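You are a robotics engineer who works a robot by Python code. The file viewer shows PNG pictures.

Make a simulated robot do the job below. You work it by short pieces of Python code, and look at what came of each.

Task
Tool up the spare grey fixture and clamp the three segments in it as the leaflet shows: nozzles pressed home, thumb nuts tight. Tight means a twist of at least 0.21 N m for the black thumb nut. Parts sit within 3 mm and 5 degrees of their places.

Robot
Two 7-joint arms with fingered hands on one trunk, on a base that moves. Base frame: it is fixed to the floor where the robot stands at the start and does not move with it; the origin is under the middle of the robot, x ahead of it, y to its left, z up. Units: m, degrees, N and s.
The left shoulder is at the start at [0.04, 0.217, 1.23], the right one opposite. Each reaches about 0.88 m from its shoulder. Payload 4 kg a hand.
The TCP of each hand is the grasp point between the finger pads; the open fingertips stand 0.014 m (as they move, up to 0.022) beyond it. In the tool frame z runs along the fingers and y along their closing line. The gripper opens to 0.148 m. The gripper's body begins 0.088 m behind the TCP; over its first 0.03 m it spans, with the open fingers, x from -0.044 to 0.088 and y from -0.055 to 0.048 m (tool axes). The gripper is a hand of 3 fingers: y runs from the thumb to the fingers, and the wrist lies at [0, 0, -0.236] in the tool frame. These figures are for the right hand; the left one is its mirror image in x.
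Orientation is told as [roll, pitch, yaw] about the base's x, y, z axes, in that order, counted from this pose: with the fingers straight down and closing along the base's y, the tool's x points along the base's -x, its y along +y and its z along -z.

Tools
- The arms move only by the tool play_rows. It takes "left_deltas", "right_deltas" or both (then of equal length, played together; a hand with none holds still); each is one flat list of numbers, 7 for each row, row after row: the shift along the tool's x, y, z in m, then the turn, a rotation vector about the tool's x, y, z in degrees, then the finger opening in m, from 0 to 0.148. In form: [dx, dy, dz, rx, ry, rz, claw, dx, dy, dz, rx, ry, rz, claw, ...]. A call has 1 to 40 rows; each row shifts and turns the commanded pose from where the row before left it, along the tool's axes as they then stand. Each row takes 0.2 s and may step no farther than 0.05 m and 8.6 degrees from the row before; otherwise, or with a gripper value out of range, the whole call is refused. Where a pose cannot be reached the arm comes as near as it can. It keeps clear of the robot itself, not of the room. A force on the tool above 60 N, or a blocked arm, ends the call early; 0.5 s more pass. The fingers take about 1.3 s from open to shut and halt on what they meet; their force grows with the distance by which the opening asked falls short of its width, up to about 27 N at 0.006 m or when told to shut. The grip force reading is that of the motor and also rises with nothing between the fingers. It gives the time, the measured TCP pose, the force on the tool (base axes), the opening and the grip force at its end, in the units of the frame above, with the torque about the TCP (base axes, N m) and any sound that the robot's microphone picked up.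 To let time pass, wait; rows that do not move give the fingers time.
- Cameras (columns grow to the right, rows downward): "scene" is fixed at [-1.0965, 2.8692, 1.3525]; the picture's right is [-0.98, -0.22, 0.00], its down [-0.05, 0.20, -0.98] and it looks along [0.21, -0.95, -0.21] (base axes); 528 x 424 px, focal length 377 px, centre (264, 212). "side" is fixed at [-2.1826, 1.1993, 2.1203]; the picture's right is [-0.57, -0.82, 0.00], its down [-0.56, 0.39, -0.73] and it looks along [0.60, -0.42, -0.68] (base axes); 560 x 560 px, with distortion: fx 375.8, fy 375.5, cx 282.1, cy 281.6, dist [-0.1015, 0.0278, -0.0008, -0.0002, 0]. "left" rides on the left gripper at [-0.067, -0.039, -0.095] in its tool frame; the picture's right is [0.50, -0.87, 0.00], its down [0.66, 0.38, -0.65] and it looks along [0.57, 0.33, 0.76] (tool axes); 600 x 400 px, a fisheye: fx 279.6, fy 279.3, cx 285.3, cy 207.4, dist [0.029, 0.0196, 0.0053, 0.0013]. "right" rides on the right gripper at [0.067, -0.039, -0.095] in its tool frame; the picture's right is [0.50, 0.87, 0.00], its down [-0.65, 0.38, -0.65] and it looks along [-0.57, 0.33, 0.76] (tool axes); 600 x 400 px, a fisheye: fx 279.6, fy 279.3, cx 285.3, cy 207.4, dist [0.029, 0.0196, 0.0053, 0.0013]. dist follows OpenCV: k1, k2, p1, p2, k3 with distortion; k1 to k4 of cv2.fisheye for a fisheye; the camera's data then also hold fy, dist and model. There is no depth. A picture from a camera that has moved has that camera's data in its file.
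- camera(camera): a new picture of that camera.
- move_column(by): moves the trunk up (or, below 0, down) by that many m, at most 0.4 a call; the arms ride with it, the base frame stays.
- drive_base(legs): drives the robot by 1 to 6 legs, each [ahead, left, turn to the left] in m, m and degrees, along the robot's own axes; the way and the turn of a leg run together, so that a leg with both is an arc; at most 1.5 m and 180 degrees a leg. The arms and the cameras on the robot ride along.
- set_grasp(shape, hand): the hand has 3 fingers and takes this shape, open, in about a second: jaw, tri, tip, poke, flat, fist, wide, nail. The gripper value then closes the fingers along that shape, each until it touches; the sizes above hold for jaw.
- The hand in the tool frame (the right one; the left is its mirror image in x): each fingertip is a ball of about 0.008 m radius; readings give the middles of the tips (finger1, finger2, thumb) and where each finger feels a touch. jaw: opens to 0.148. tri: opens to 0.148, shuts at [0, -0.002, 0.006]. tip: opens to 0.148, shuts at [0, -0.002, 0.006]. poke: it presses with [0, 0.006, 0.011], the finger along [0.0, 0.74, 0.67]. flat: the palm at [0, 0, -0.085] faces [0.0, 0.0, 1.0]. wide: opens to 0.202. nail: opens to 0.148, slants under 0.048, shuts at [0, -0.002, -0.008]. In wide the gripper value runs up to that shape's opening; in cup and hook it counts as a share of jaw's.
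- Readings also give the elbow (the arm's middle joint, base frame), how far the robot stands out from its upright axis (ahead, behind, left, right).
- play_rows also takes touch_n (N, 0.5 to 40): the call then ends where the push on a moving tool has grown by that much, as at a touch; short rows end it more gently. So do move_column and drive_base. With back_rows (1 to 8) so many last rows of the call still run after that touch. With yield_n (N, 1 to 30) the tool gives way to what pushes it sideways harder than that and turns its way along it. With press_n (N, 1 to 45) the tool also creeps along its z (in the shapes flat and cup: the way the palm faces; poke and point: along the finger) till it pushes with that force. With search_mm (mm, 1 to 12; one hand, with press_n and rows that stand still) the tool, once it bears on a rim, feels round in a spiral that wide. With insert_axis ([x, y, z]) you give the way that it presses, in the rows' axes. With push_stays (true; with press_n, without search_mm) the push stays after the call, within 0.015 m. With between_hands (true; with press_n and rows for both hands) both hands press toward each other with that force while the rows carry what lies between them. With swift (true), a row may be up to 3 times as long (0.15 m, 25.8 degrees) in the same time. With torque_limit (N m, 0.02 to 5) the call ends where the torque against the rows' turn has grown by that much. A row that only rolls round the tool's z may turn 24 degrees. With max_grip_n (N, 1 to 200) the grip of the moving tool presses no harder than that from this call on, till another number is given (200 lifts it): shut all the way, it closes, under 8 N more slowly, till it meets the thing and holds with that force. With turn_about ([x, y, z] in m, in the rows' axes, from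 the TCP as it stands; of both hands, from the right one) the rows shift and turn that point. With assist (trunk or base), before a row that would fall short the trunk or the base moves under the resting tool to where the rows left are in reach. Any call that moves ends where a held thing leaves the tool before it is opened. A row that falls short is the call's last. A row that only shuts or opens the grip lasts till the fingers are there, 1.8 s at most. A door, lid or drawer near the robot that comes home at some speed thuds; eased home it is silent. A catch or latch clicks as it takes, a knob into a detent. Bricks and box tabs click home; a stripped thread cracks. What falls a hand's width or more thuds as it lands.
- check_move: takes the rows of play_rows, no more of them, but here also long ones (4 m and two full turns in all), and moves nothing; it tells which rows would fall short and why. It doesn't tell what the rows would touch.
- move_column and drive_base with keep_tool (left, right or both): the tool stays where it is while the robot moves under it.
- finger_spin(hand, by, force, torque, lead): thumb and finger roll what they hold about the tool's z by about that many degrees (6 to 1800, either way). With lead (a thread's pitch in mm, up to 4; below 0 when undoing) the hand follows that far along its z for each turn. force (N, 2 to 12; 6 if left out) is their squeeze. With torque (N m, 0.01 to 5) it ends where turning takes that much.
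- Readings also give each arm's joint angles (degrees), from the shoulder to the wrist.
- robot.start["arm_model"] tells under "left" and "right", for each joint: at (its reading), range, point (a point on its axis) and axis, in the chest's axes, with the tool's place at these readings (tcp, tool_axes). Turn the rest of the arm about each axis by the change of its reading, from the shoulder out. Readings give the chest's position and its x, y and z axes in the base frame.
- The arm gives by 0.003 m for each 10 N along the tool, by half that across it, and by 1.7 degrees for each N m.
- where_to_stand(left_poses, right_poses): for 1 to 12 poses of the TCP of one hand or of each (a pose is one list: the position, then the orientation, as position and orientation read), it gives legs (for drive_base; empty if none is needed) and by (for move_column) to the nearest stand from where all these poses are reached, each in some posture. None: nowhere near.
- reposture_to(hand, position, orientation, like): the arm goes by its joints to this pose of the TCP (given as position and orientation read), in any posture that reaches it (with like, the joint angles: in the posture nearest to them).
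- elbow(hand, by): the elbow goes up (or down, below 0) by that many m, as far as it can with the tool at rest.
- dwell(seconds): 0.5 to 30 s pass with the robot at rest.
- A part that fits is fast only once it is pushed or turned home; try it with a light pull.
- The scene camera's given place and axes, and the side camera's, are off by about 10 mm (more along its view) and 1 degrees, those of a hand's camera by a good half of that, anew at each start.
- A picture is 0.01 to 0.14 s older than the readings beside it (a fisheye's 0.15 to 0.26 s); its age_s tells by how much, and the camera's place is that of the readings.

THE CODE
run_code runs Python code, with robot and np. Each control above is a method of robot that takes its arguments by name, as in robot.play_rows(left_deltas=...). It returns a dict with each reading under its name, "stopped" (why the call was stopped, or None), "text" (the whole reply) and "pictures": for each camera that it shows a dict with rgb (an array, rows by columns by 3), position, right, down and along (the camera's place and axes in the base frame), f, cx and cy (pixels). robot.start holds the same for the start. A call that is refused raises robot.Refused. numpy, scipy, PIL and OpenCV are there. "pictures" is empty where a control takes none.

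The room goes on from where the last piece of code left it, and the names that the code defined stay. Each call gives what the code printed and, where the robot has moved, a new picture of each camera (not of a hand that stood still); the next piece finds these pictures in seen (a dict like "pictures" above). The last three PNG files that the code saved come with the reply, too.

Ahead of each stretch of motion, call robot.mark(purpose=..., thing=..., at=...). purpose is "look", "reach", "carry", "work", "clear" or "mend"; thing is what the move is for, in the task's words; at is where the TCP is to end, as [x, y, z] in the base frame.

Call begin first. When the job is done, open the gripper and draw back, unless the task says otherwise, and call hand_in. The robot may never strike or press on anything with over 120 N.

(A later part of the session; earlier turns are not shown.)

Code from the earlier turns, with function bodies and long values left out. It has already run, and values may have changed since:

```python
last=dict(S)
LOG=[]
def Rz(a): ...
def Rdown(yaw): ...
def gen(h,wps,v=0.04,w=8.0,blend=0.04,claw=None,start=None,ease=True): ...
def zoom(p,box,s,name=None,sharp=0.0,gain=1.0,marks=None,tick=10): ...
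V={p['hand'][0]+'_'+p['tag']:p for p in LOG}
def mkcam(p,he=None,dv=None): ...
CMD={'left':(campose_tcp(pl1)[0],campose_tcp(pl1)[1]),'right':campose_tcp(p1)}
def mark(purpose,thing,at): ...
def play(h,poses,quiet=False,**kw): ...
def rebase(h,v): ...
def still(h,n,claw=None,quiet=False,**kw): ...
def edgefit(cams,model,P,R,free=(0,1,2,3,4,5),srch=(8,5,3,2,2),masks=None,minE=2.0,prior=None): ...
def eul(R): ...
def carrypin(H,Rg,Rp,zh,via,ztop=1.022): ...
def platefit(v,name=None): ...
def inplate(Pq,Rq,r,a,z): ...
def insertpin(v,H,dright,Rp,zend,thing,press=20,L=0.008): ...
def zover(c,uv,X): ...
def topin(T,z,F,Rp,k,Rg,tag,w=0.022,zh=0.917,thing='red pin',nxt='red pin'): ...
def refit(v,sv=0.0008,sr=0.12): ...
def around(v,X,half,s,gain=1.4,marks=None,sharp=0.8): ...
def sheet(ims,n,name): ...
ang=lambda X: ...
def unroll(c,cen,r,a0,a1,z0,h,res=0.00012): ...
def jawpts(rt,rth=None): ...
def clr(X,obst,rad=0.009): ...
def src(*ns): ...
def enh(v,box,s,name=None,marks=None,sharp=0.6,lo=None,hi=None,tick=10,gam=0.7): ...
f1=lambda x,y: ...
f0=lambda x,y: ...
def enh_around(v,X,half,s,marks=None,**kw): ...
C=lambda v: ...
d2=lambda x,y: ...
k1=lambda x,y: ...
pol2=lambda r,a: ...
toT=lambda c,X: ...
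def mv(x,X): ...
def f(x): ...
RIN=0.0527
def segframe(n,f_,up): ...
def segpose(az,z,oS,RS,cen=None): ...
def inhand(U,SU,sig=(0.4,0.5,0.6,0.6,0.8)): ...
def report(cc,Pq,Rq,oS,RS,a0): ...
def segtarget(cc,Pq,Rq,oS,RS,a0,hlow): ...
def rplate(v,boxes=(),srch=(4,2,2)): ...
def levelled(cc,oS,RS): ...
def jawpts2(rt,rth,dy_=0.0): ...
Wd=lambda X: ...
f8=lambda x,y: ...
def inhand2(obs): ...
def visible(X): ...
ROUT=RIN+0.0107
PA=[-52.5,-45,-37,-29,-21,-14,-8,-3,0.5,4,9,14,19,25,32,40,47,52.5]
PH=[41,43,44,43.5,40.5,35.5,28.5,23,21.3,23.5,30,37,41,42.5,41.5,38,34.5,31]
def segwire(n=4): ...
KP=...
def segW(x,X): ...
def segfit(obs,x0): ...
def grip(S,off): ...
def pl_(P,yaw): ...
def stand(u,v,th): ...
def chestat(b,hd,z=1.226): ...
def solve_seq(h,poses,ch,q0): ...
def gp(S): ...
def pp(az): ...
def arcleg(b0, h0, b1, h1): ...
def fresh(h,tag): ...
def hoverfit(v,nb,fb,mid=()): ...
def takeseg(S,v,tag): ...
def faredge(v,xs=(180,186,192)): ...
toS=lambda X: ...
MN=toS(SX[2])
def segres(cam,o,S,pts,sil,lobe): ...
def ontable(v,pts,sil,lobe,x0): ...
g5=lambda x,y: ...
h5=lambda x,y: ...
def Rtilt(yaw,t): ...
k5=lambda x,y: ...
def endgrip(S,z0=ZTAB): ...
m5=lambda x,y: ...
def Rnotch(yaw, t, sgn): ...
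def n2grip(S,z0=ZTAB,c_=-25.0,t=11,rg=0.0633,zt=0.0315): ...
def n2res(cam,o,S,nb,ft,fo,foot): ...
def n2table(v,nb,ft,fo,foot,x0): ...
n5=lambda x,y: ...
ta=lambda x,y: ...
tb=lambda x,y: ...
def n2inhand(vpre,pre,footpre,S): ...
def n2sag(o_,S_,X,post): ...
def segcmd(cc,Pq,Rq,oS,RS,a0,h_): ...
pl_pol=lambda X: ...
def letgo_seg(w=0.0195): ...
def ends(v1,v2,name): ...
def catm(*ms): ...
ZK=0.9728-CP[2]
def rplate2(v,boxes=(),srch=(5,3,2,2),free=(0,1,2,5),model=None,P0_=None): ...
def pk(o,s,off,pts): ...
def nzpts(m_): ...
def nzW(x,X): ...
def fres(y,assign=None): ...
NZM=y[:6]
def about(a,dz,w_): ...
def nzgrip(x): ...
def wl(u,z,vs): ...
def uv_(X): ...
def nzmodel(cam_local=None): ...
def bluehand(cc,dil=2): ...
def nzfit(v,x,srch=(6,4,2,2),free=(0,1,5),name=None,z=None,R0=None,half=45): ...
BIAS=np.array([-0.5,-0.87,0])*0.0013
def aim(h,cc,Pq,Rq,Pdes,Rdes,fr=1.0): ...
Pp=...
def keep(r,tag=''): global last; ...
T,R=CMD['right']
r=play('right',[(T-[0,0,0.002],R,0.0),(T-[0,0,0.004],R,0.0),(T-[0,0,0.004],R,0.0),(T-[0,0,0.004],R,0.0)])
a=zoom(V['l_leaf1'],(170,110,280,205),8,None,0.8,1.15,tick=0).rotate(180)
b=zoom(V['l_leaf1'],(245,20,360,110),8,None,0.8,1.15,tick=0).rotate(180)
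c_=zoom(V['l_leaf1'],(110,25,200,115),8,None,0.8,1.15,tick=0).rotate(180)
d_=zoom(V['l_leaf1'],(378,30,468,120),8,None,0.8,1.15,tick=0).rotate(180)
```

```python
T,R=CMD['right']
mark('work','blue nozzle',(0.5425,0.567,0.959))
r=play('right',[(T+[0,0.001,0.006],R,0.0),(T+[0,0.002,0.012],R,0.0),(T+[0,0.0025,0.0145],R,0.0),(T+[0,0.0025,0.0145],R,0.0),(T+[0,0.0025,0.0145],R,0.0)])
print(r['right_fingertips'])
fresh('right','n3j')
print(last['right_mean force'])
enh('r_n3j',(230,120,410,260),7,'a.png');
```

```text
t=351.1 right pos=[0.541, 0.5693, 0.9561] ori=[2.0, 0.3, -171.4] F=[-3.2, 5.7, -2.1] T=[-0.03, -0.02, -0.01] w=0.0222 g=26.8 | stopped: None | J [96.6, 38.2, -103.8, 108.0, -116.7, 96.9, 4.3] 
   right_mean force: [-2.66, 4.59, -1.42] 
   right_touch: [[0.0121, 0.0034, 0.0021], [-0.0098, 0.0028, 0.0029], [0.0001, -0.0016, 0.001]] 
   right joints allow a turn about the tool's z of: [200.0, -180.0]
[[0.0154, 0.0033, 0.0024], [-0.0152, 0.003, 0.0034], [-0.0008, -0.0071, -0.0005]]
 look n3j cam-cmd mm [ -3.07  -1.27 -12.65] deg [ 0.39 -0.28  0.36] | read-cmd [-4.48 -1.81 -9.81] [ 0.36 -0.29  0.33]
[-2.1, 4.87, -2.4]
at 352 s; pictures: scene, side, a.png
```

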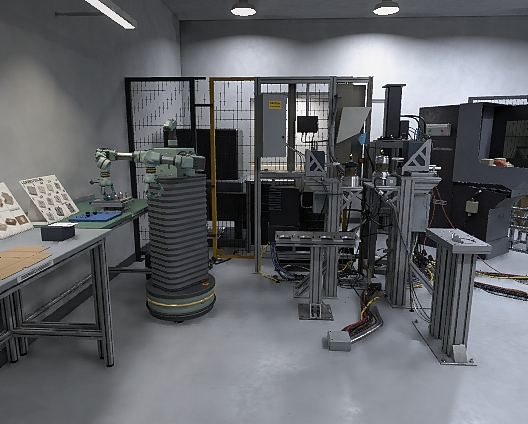

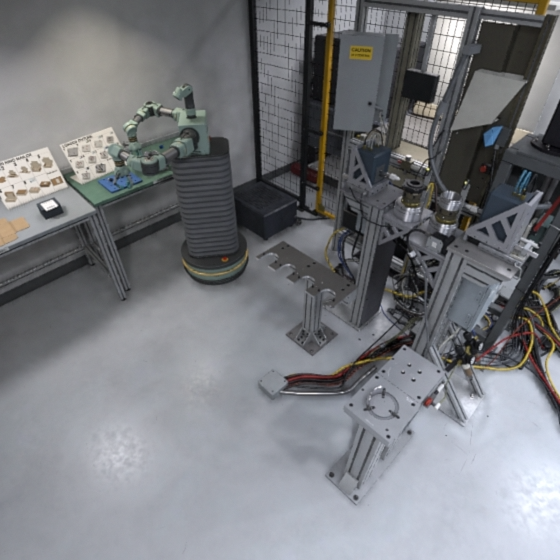

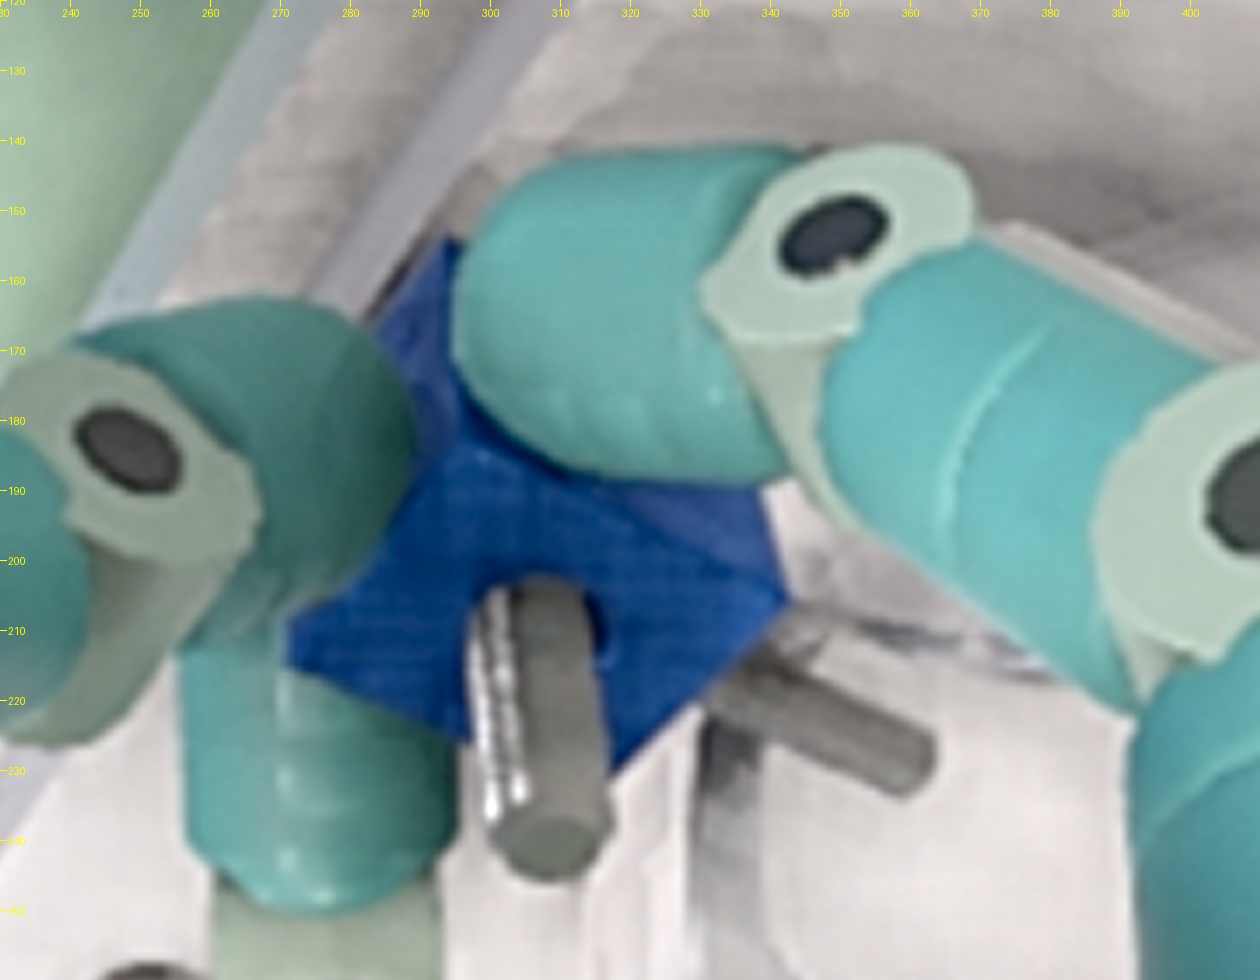

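```python
T,R=CMD['right']; D=np.array([-0.0008,0.002,0.003])
r=play('right',[(T+D*0.5,R,0.0),(T+D,R,0.0),(T+D,R,0.0),(T+D,R,0.0)])
print(r['right_fingertips'])
fresh('right','n3k')
print(last['right_mean force'])
enh('r_n3k',(230,120,410,260),7,'a.png');
```

```text
t=352.5 right pos=[0.5406, 0.5704, 0.9596] ori=[2.0, 0.2, -171.4] F=[-0.3, 2.8, -1.0] T=[0.01, -0.02, -0.01] w=0.0213 g=26.4 | stopped: None | J [97.0, 37.9, -103.7, 107.6, -116.4, 97.3, 4.0] 
   right_mean force: [-1.43, 1.73, -0.84] 
   right_touch: [[0.012, 0.0031, 0.0029], [-0.011, 0.0026, 0.0024], [0.0004, -0.0009, -0.0003]] 
   right joints allow a turn about the tool's z of: [200.0, -180.0]
[[0.0154, 0.0033, 0.0024], [-0.0152, 0.003, 0.0034], [0.0, -0.0064, 0.0007]]
 look n3k cam-cmd mm [ -2.67  -2.91 -12.81] deg [ 0.17 -0.35  0.24] | read-cmd [-4.18 -2.71 -9.31] [ 0.36 -0.29  0.33]
[-1.22, 1.73, -1.25]
at 353 s; pictures: scene, right, side, a.png
```

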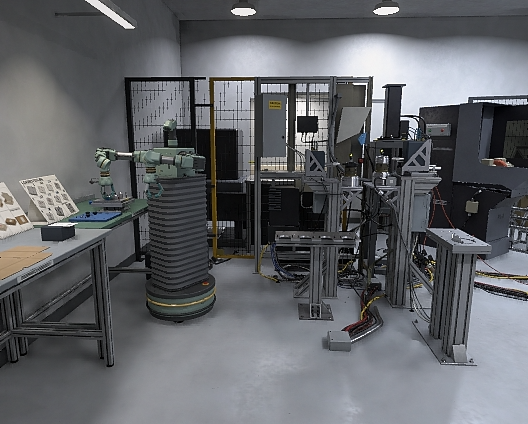

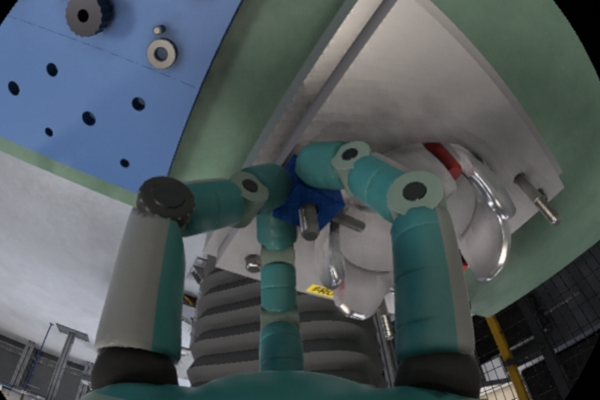

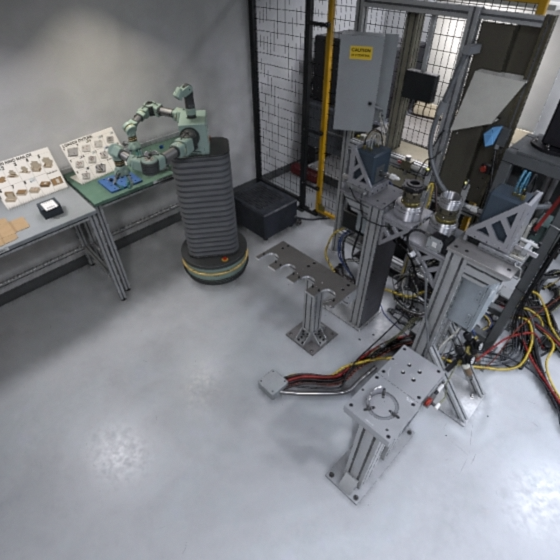

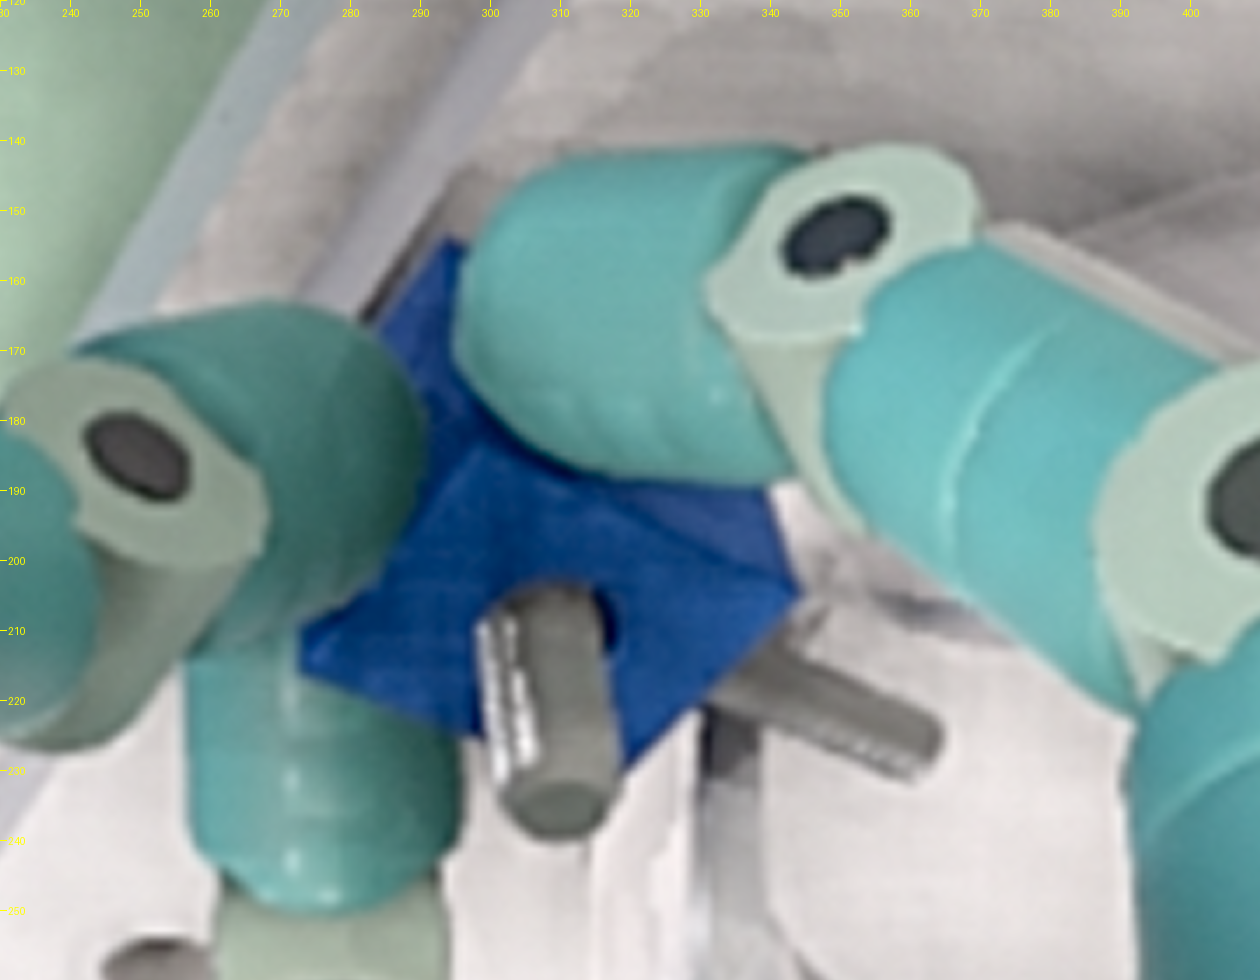

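```python
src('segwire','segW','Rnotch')
print('KP',KP if np.size(KP)<100 else np.shape(KP)); print('MN',MN,'ZK',ZK,'RIN',RIN,'ROUT',ROUT)
print(type(LOG),len(LOG))
try:
    for e in LOG[-5:]: print(type(e), str(e)[:300])
except Exception as ex: print(ex)
```

```text
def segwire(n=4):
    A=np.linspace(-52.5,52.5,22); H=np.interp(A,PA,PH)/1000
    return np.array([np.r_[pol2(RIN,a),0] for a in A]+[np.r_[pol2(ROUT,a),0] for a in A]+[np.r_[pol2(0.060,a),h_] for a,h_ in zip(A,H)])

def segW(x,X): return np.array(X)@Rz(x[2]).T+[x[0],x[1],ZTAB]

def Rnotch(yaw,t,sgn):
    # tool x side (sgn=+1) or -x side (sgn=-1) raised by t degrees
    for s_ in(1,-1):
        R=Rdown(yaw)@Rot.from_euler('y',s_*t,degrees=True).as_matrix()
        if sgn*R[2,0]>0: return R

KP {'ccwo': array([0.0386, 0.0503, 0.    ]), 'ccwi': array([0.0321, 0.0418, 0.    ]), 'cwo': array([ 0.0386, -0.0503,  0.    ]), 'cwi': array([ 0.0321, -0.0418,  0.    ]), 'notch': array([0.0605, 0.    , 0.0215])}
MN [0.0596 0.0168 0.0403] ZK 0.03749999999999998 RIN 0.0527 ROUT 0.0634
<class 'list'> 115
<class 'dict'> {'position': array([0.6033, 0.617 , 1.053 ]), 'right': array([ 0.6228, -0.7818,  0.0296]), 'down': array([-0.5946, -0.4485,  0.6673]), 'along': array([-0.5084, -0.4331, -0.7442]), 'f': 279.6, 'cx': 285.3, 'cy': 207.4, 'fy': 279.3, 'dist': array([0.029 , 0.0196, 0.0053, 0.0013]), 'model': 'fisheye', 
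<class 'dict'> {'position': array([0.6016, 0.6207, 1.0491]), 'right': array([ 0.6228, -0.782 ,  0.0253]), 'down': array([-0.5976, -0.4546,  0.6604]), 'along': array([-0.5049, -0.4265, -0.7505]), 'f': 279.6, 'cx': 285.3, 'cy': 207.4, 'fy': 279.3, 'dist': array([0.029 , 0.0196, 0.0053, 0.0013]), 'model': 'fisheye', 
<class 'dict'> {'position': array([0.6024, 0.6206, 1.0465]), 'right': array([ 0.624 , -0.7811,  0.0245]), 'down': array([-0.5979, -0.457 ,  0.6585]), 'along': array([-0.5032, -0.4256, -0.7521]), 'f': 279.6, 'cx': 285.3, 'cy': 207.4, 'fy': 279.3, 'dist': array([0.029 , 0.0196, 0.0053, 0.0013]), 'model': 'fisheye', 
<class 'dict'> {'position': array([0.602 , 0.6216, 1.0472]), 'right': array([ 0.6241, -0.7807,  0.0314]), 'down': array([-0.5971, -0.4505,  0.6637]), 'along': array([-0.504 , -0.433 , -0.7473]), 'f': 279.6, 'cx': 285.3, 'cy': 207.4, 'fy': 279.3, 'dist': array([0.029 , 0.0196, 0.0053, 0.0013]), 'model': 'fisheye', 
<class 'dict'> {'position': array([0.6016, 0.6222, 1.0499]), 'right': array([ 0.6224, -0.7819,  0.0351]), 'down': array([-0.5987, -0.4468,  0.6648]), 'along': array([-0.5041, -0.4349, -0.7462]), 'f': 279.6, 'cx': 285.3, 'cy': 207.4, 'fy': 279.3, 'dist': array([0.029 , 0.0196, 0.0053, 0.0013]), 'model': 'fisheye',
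at 353 s; pictures: none, as the robot has not moved
```

```python
print(PA,PH)
c8,Pp,Rp=rplate2('r_n3k',boxes=[(255,135,365,255)],P0_=Pp)
Sb=Pp+Rp@np.array([0,0.0867,0]); print('stud',Sb,'T',c8['T'])
rebase('right','r_n3k'); T,R=CMD['right']
Rv=Rdown(188.7); Sc=Sb+Rv@BIAS*0.6
zt=Sb[2]+0.0231+0.014+0.004
mark('mend','blue nozzle',(Sc[0],Sc[1],zt-0.004))
ps=[(T+[0,0,-0.003],R,0.0),(T+[0,0,-0.003],R,0.034)]
ps+=gen('right',[(np.r_[T[:2]*0.7+Sc[:2]*0.3,T[2]+0.010],R,0.034),(np.r_[Sc[:2],zt+0.001],Rv,0.034)],v=0.010,blend=0.006,start=(ps[-1][0],R),claw=0.034)
ps=ps[:2]+[(a,b,0.034) for a,b,_ in ps[2:]]+[(np.r_[Sc[:2],zt],Rv,0.006),(np.r_[Sc[:2],zt],Rv,0.006)]
for p in ps: print(np.round(p[0],4),p[2])
r=play('right',ps)
print(r['right_fingertips'])
fresh('right','n3l')
c8,Pp,Rp=rplate2('r_n3l',boxes=[(255,135,365,255)],P0_=Pp)
Sb=Pp+Rp@np.array([0,0.0867,0]); print('stud in tool',c8['RT'].T@(Sb-c8['T']))
enh('r_n3l',(220,100,400,240),7,'a.png');
```

```text
[-52.5, -45, -37, -29, -21, -14, -8, -3, 0.5, 4, 9, 14, 19, 25, 32, 40, 47, 52.5] [41, 43, 44, 43.5, 40.5, 35.5, 28.5, 23, 21.3, 23.5, 30, 37, 41, 42.5, 41.5, 38, 34.5, 31]
plate [ 0.4 -1.4  0.4] [0.   0.   9.08] (70, 109, 0.29)
stud [0.5435 0.5582 0.9357] T [0.5413 0.5703 0.9579]
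[0.5413 0.5703 0.9549] 0.0
[0.5413 0.5703 0.9549] 0.034
[0.5414 0.5692 0.9591] 0.034
[0.5419 0.5665 0.9673] 0.034
[0.5426 0.5616 0.9744] 0.034
[0.543  0.5588 0.9778] 0.034
[0.543  0.5588 0.9768] 0.006
[0.543  0.5588 0.9768] 0.006
t=356.6 right pos=[0.5424, 0.5583, 0.9772] ori=[0.0, 0.0, -171.1] F=[0.0, 0.5, -1.4] T=[0.05, -0.04, 0.0] w=0.0116 g=18.2 | stopped: None | J [98.8, 41.0, -102.5, 112.0, -116.3, 97.5, 4.8] 
   right_touch: [[0.002, 0.001, 0.0031], [-0.0025, 0.0012, 0.0031], [-0.0005, -0.0054, 0.004]] 
   right joints allow a turn about the tool's z of: [200.0, -180.0]
[[0.0066, 0.0051, 0.0029], [-0.0072, 0.0039, 0.003], [0.0003, -0.0099, 0.0044]]
 look n3l cam-cmd mm [ 1.32 -1.16 -0.62] deg [ 0.04 -0.03  0.29] | read-cmd [-0.75 -0.84  0.54] [0.  0.  0.2]
plate [ 0.3 -1.   1. ] [0.   0.   8.96] (75, 105, 0.22)
stud in tool [ 0.0005 -0.0003  0.0404]
at 357 s; pictures: scene, right, side, a.png
```

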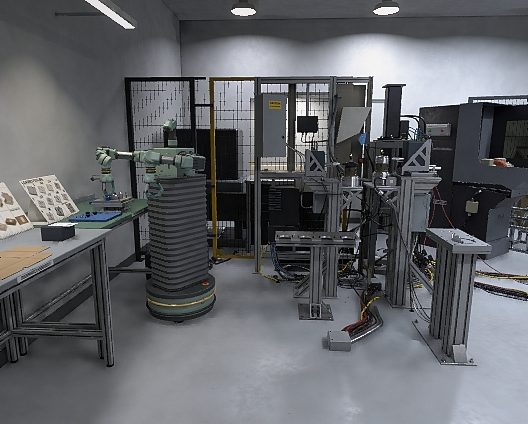

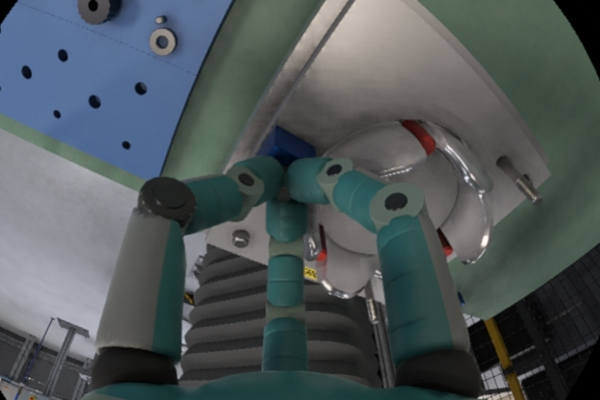

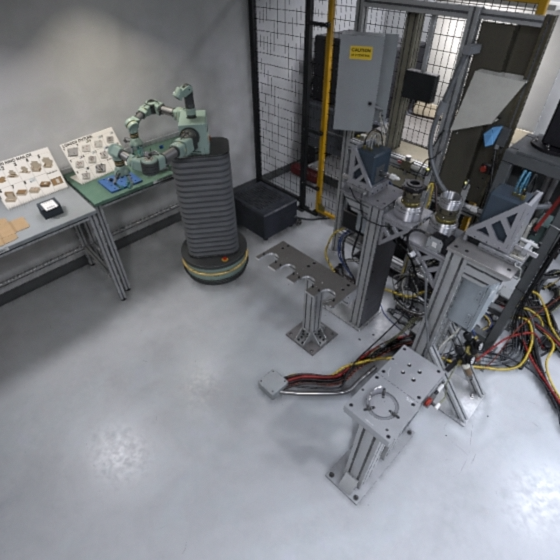

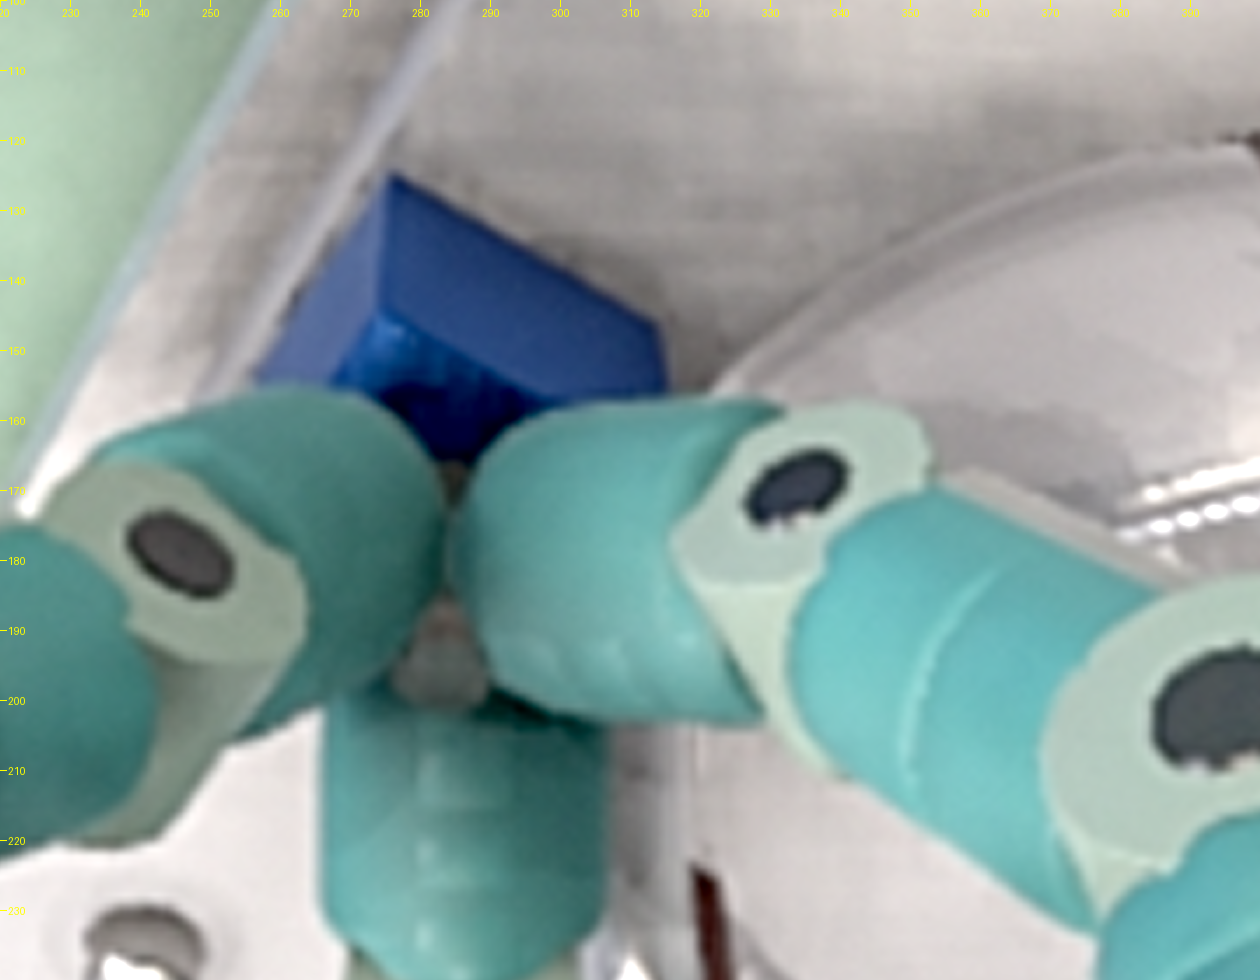

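```python
mark('work','blue nozzle',CMD['right'][0]-[0,0,0.006])
r=still('right',1,claw=0.0115); print(r['right_fingertips'])
z0=r['right_position'][2]
r=still('right',10,claw=0.0115,press_n=36); print(r['right_fingertips'],'sunk',z0-r['right_position'][2])
fresh('right','n3m'); print(last['right_mean force'])
enh('r_n3m',(220,100,400,240),7,'a.png');
```

```text
t=358.0 right pos=[0.5429, 0.5587, 0.9779] ori=[0.0, 0.0, -171.1] F=[0.0, -0.6, 0.0] T=[0.03, 0.02, 0.04] w=0.0118 g=0.1 | stopped: None | J [98.9, 41.0, -102.4, 112.1, -116.2, 97.6, 4.8] 
   right_mean force: [0.65, 1.13, -2.29] 
   right_touch: [[0.0041, 0.0002, 0.004], [-0.0033, -0.0005, 0.0038], [-0.0008, -0.0061, 0.0054]] 
   right joints allow a turn about the tool's z of: [200.0, -180.0]
[[0.008, 0.0048, 0.0048], [-0.0084, 0.005, 0.0039], [-0.0004, -0.0121, 0.0052]]
t=360.2 right pos=[0.5426, 0.5592, 0.9711] ori=[-1.2, 0.4, -171.0] F=[1.7, -4.1, 35.3] T=[0.04, 0.01, 0.01] w=0.0160 g=19.2 | stopped: None | J [97.6, 41.0, -102.4, 111.8, -117.5, 96.2, 5.5] 
   right_mean force: [1.76, -1.9, 24.84] 
   right_touch: [[0.0033, 0.0039, 0.004], [-0.0026, 0.0034, 0.006], [0.0003, -0.006, 0.0057]] 
   right joints allow a turn about the tool's z of: [200.0, -180.0]
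[[0.0067, 0.0072, 0.0009], [-0.0057, 0.0061, 0.0015], [-0.0001, -0.0085, 0.0021]] sunk 0.006800000000000028
 look n3m cam-cmd mm [ 0.6   1.73 -0.34] deg [ 1.19 -0.23  0.23] | read-cmd [-0.45  0.36  0.  ] [ 1.15 -0.23  0.3 ]
[2.16, -3.78, 35.73]
at 361 s; pictures: scene, right, side, a.png
```

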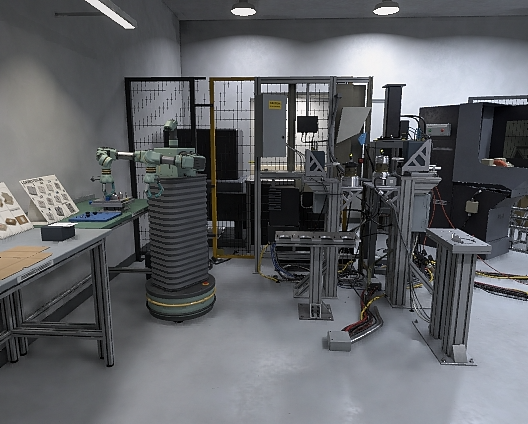

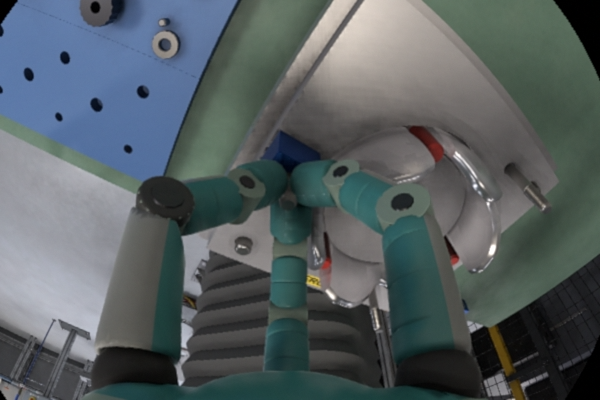

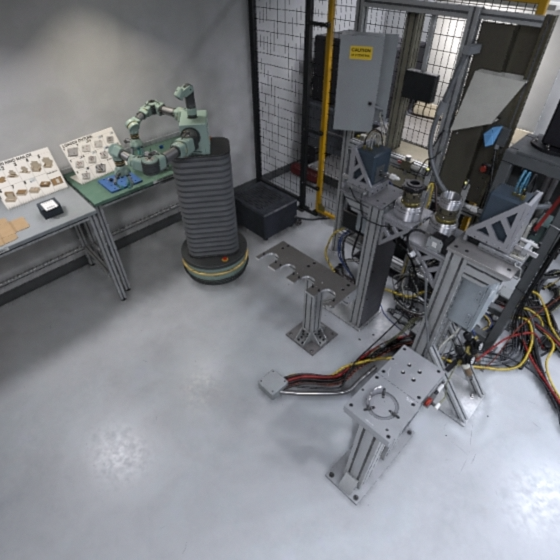

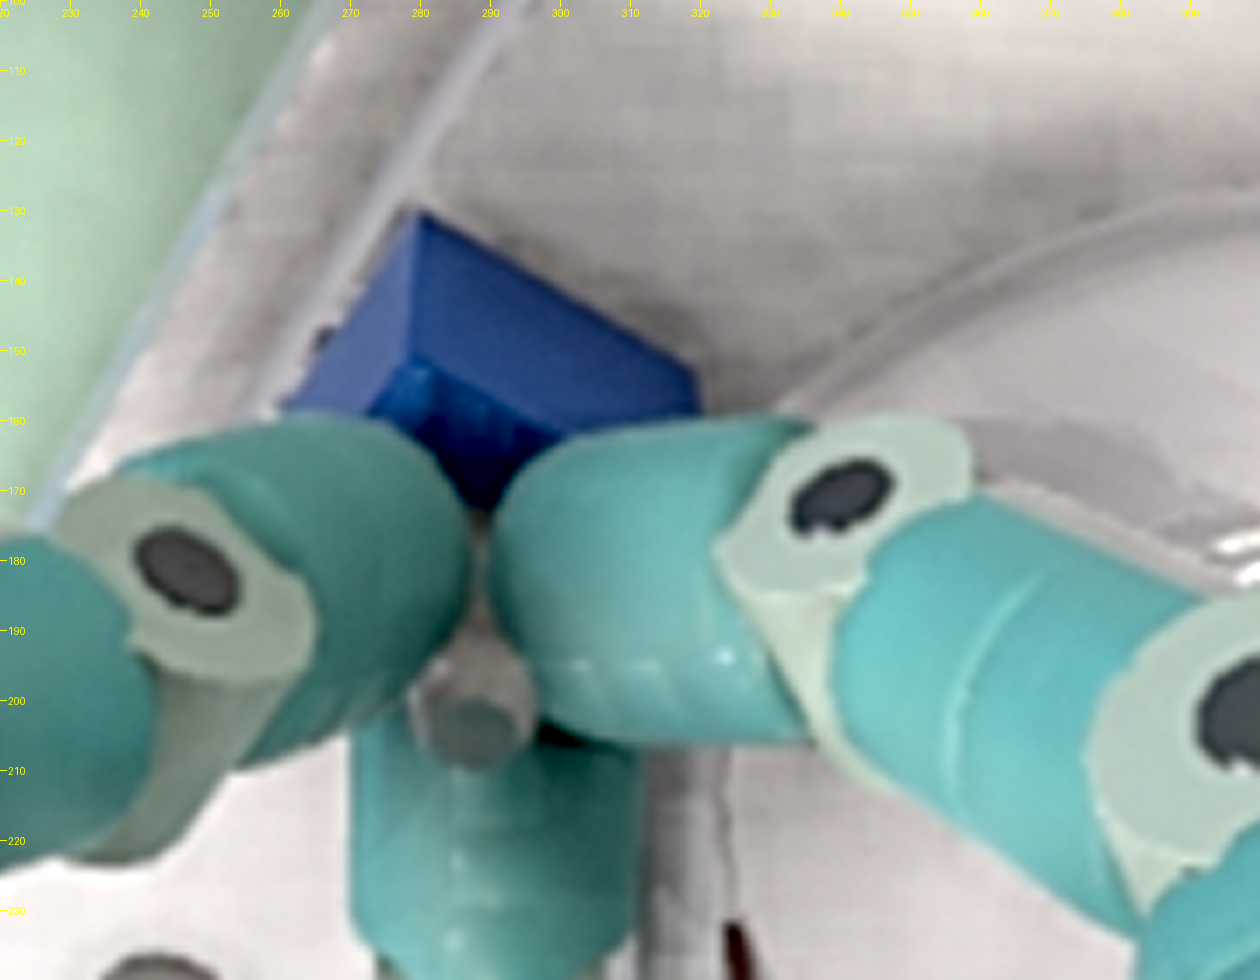

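```python
z0=last['right_position'][2]
r=still('right',6,claw=0.0165,press_n=36); print(r['right_fingertips'],'sunk',z0-r['right_position'][2])
fresh('right','n3n'); print(last['right_mean force'])
enh('r_n3n',(220,100,400,240),7,'a.png');
```

```text
t=362.3 right pos=[0.5427, 0.5596, 0.971] ori=[-1.1, 0.4, -171.1] F=[2.1, -3.8, 35.5] T=[0.04, 0.03, 0.04] w=0.0200 g=16.4 | stopped: None | J [97.5, 41.0, -102.4, 111.7, -117.5, 96.1, 5.5] 
   right_mean force: [2.37, -3.51, 34.88] 
   right_touch: [[0.0033, 0.005, 0.004], [-0.0023, 0.0014, 0.005], [-0.0003, -0.006, 0.0057]] 
   right joints allow a turn about the tool's z of: [200.0, -180.0]
[[0.0072, 0.0071, 0.0012], [-0.0061, 0.0064, 0.0017], [-0.0003, -0.0083, 0.0007]] sunk 9.999999999998899e-05
 look n3n cam-cmd mm [ 0.26 -0.2  -1.08] deg [ 1.19 -0.18  0.16] | read-cmd [-0.35  0.76  0.  ] [ 1.15 -0.23  0.2 ]
[2.32, -4.19, 35.52]
at 363 s; pictures: scene, right, side, a.png
```

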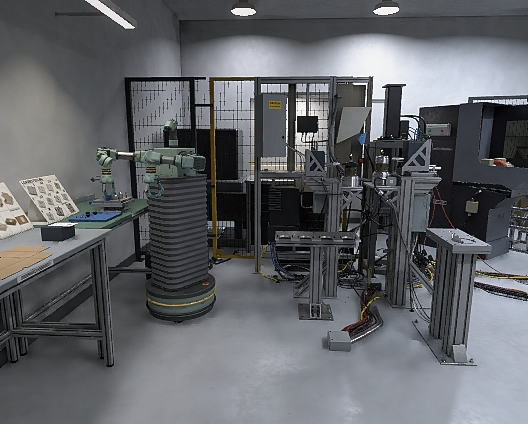

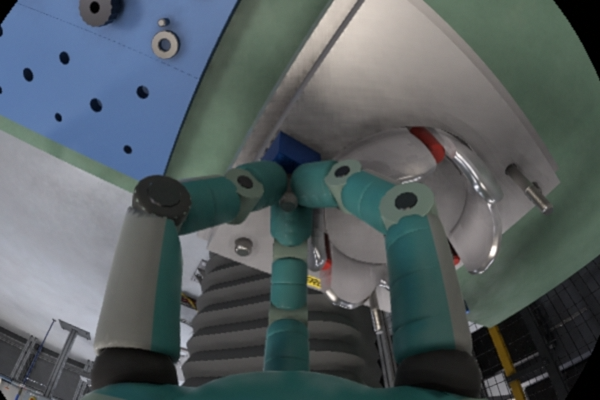

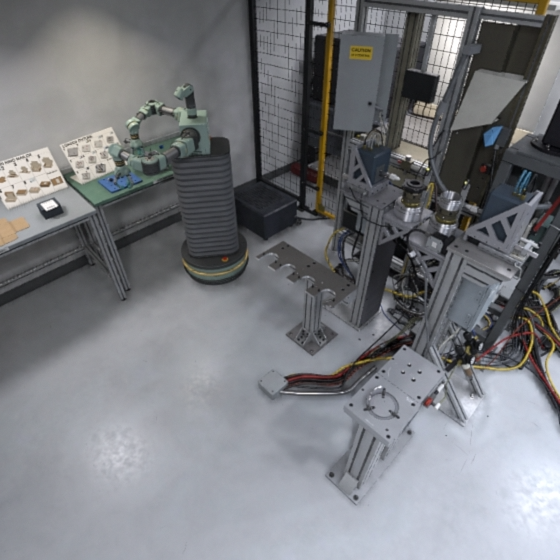

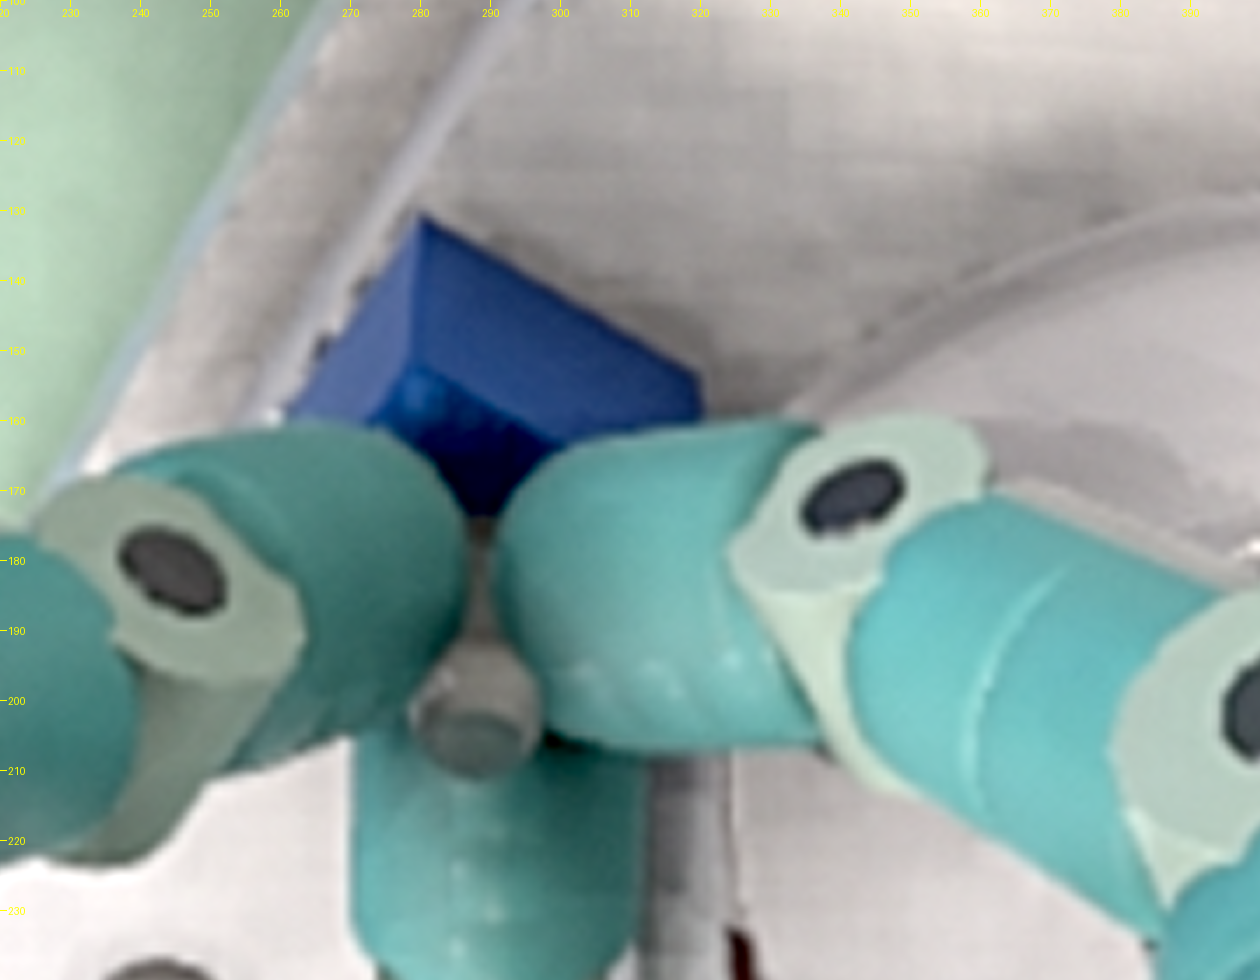

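```python
z0=last['right_position'][2]
r=still('right',6,claw=0.024,press_n=36); print(r['right_fingertips'],'sunk',z0-r['right_position'][2])
fresh('right','n3o'); print(last['right_mean force'],last['right_touch'])
enh('r_n3o',(220,100,400,240),7,'a.png');
```

```text
t=364.4 right pos=[0.5424, 0.5604, 0.9698] ori=[-1.1, 0.4, -171.1] F=[1.7, -3.6, 33.0] T=[0.06, -0.01, -0.02] w=0.0258 g=7.9 | stopped: None | J [97.4, 41.0, -102.5, 111.8, -117.6, 96.0, 5.7] 
   right_mean force: [1.77, -2.81, 31.89] 
   right_touch: [[0.0047, 0.0051, 0.0055], [-0.0036, 0.0032, 0.0067], [-0.0012, -0.0076, 0.007]] 
   right joints allow a turn about the tool's z of: [200.0, -180.0]
[[0.0081, 0.0064, 0.0002], [-0.0073, 0.0069, 0.0011], [-0.0008, -0.0089, -0.0007]] sunk 0.0011999999999999789
 look n3o cam-cmd mm [ 0.63  1.44 -1.24] deg [ 1.07 -0.33  0.31] | read-cmd [-0.65  1.66  0.  ] [ 1.15 -0.23  0.2 ]
[1.67, -3.31, 32.26] [[0.0054, 0.0041, 0.006], [-0.0049, 0.0032, 0.0047], [-0.0015, -0.0074, 0.0082]]
at 365 s; pictures: scene, right, side, a.png
```

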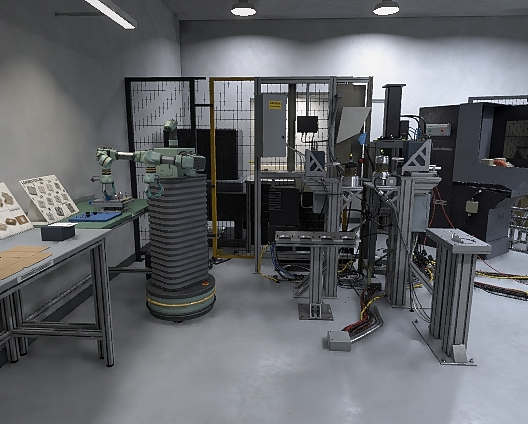

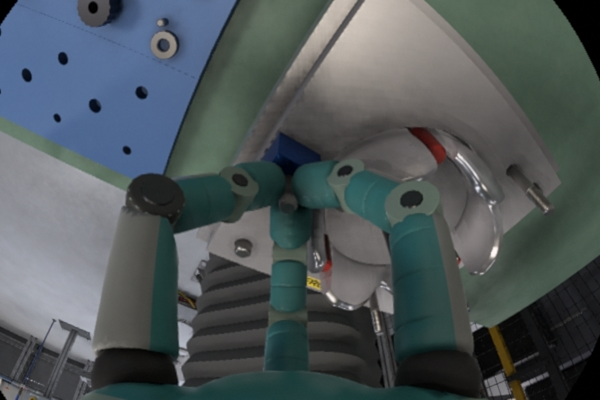

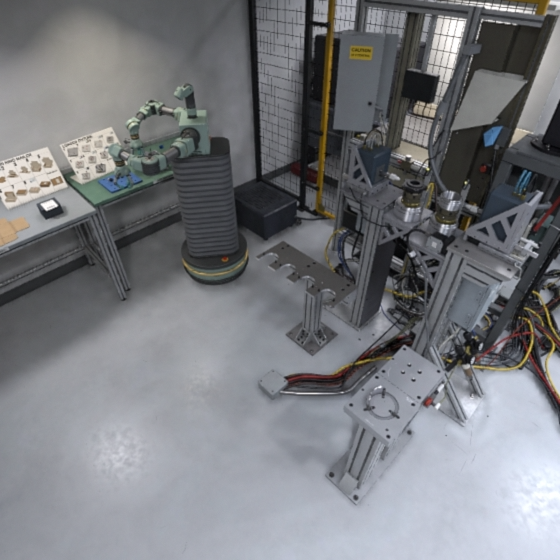

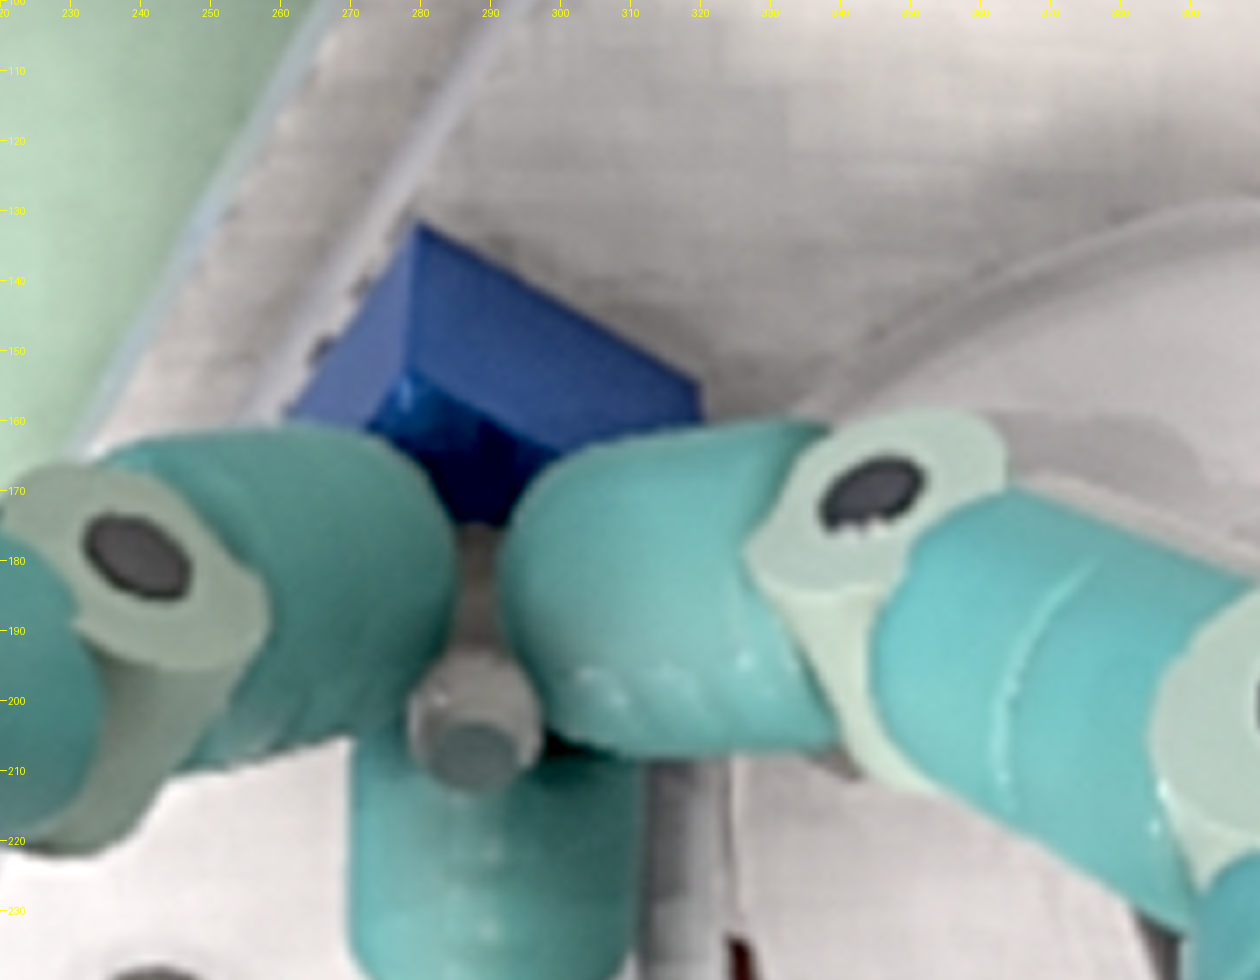

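```python
def nzfit6(v,P,R,free,srch=(3,2,1.5,1.5),half=50,extra_mask=None,hole=False):
    cc=mkcam(V[v]); M=nzmodel(R.T@(cc['position']-P))
    if not hole:
        k=np.hypot(M[0][:,0],M[0][:,1])>0.008; M=(M[0][k],M[1][k])
    # denser sampling
    X=np.concatenate([M[0]+M[1]*d for d in(-0.0006,0,0.0006)]); Tn=np.concatenate([M[1]]*3)
    m=bluehand(cc,2)
    if extra_mask is not None:
        for x0,y0,x1,y1 in extra_mask: m[y0:y1,x0:x1]=True
    Pq,Rq,q=edgefit([cc],(X,Tn),P,R,free=free,srch=srch,masks=[m],minE=3.0)
    im,o=enh_around(v,Pq+[0,0,0.012],half,700/2/half,marks=np.r_[M[0],[[NZM[4],0,NZM[5]]]]@Rq.T+Pq)
    return cc,Pq,Rq,q,im
ims=[]
for v in('r_n3g','r_n3h','r_n3i','r_n3j','r_n3k','r_n3l','r_n3m','r_n3o'):
    c7,Pp_,Rp_=rplate2(v,boxes=[(255,120,365,255)],P0_=Pp)
    Sb=Pp_+Rp_@np.array([0,0.0867,0])
    cc,Pq,Rq,q,im=nzfit6(v,Sb+[0,0,0.001],Rz(-81.5),(0,1,2,5),srch=(5,3,2,1.5))
    cc,Pq2,Rq2,q2,im=nzfit6(v,Pq,Rq,(0,1,2,3,4,5)); ims.append(im)
    Rn=Rz(-81)
    print(v,'upright',np.round(Rn.T@(Pq-Sb)*1000,1),q,'| free',np.round(Rn.T@(Pq2-Sb)*1000,1),eul(Rn.T@Rq2),q2)
sheet([ims[1],ims[2],ims[5],ims[7]],2,'a.png')
```

```text
plate [ 1.5 -1.6  0.9] [0.   0.   9.14] (73, 103, 0.25)
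r_n3g upright [-0.2  0.3  0.6] (99, 135, 0.37) | free [-0.3  0.4  1.5] [-0.64 -1.18 -0.98] (106, 133, 0.3)
plate [ 2.3 -1.5  1.4] [0.   0.   9.01] (70, 105, 0.2)
r_n3h upright [-1.4  2.4  3.2] (88, 127, 0.31) | free [-2.   1.1  3.8] [-4.07  0.63 -4.18] (87, 126, 0.27)
plate [ 2.6 -2.2  0.3] [0.   0.   9.02] (72, 105, 0.23)
r_n3i upright [0.3 0.7 0.6] (109, 147, 0.27) | free [-1.3  1.4  2.3] [-0.73  1.81 -1.3 ] (109, 143, 0.27)
plate [ 0.5 -1.3  0.7] [0.   0.   9.06] (78, 111, 0.33)
r_n3j upright [-2.3  3.2  4.9] (71, 114, 0.32) | free [-2.3  2.   4.4] [-1.85  1.69 -3.69] (84, 120, 0.28)
plate [ 0.4 -1.4  0.3] [0.   0.   9.08] (69, 106, 0.29)
r_n3k upright [-3.6  4.1  9.7] (77, 116, 0.32) | free [-3.8  2.7  8.2] [-0.64  5.54 -2.03] (101, 143, 0.19)
plate [ 0.3 -1.   1. ] [0.   0.   8.96] (74, 104, 0.23)
r_n3l upright [0.5 0.3 0.6] (95, 123, 0.18) | free [0.6 0.1 0. ] [ 0.25  0.2  -2.11] (93, 119, 0.14)
plate [ 1.3 -1.6  0.6] [0.   0.   9.04] (75, 114, 0.25)
r_n3m upright [0.7 0.1 0.3] (104, 122, 0.18) | free [0.7 0.1 0.3] [ 0.02 -0.01 -1.95] (105, 122, 0.17)
plate [ 1.6 -1.2  1.5] [0.   0.   9.04] (73, 107, 0.24)
r_n3o upright [0.4 0.6 1.9] (93, 116, 0.18) | free [0.5 0.3 1.2] [ 0.3  -0.16 -1.65] (99, 118, 0.17)
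at 365 s; pictures: a.png
```

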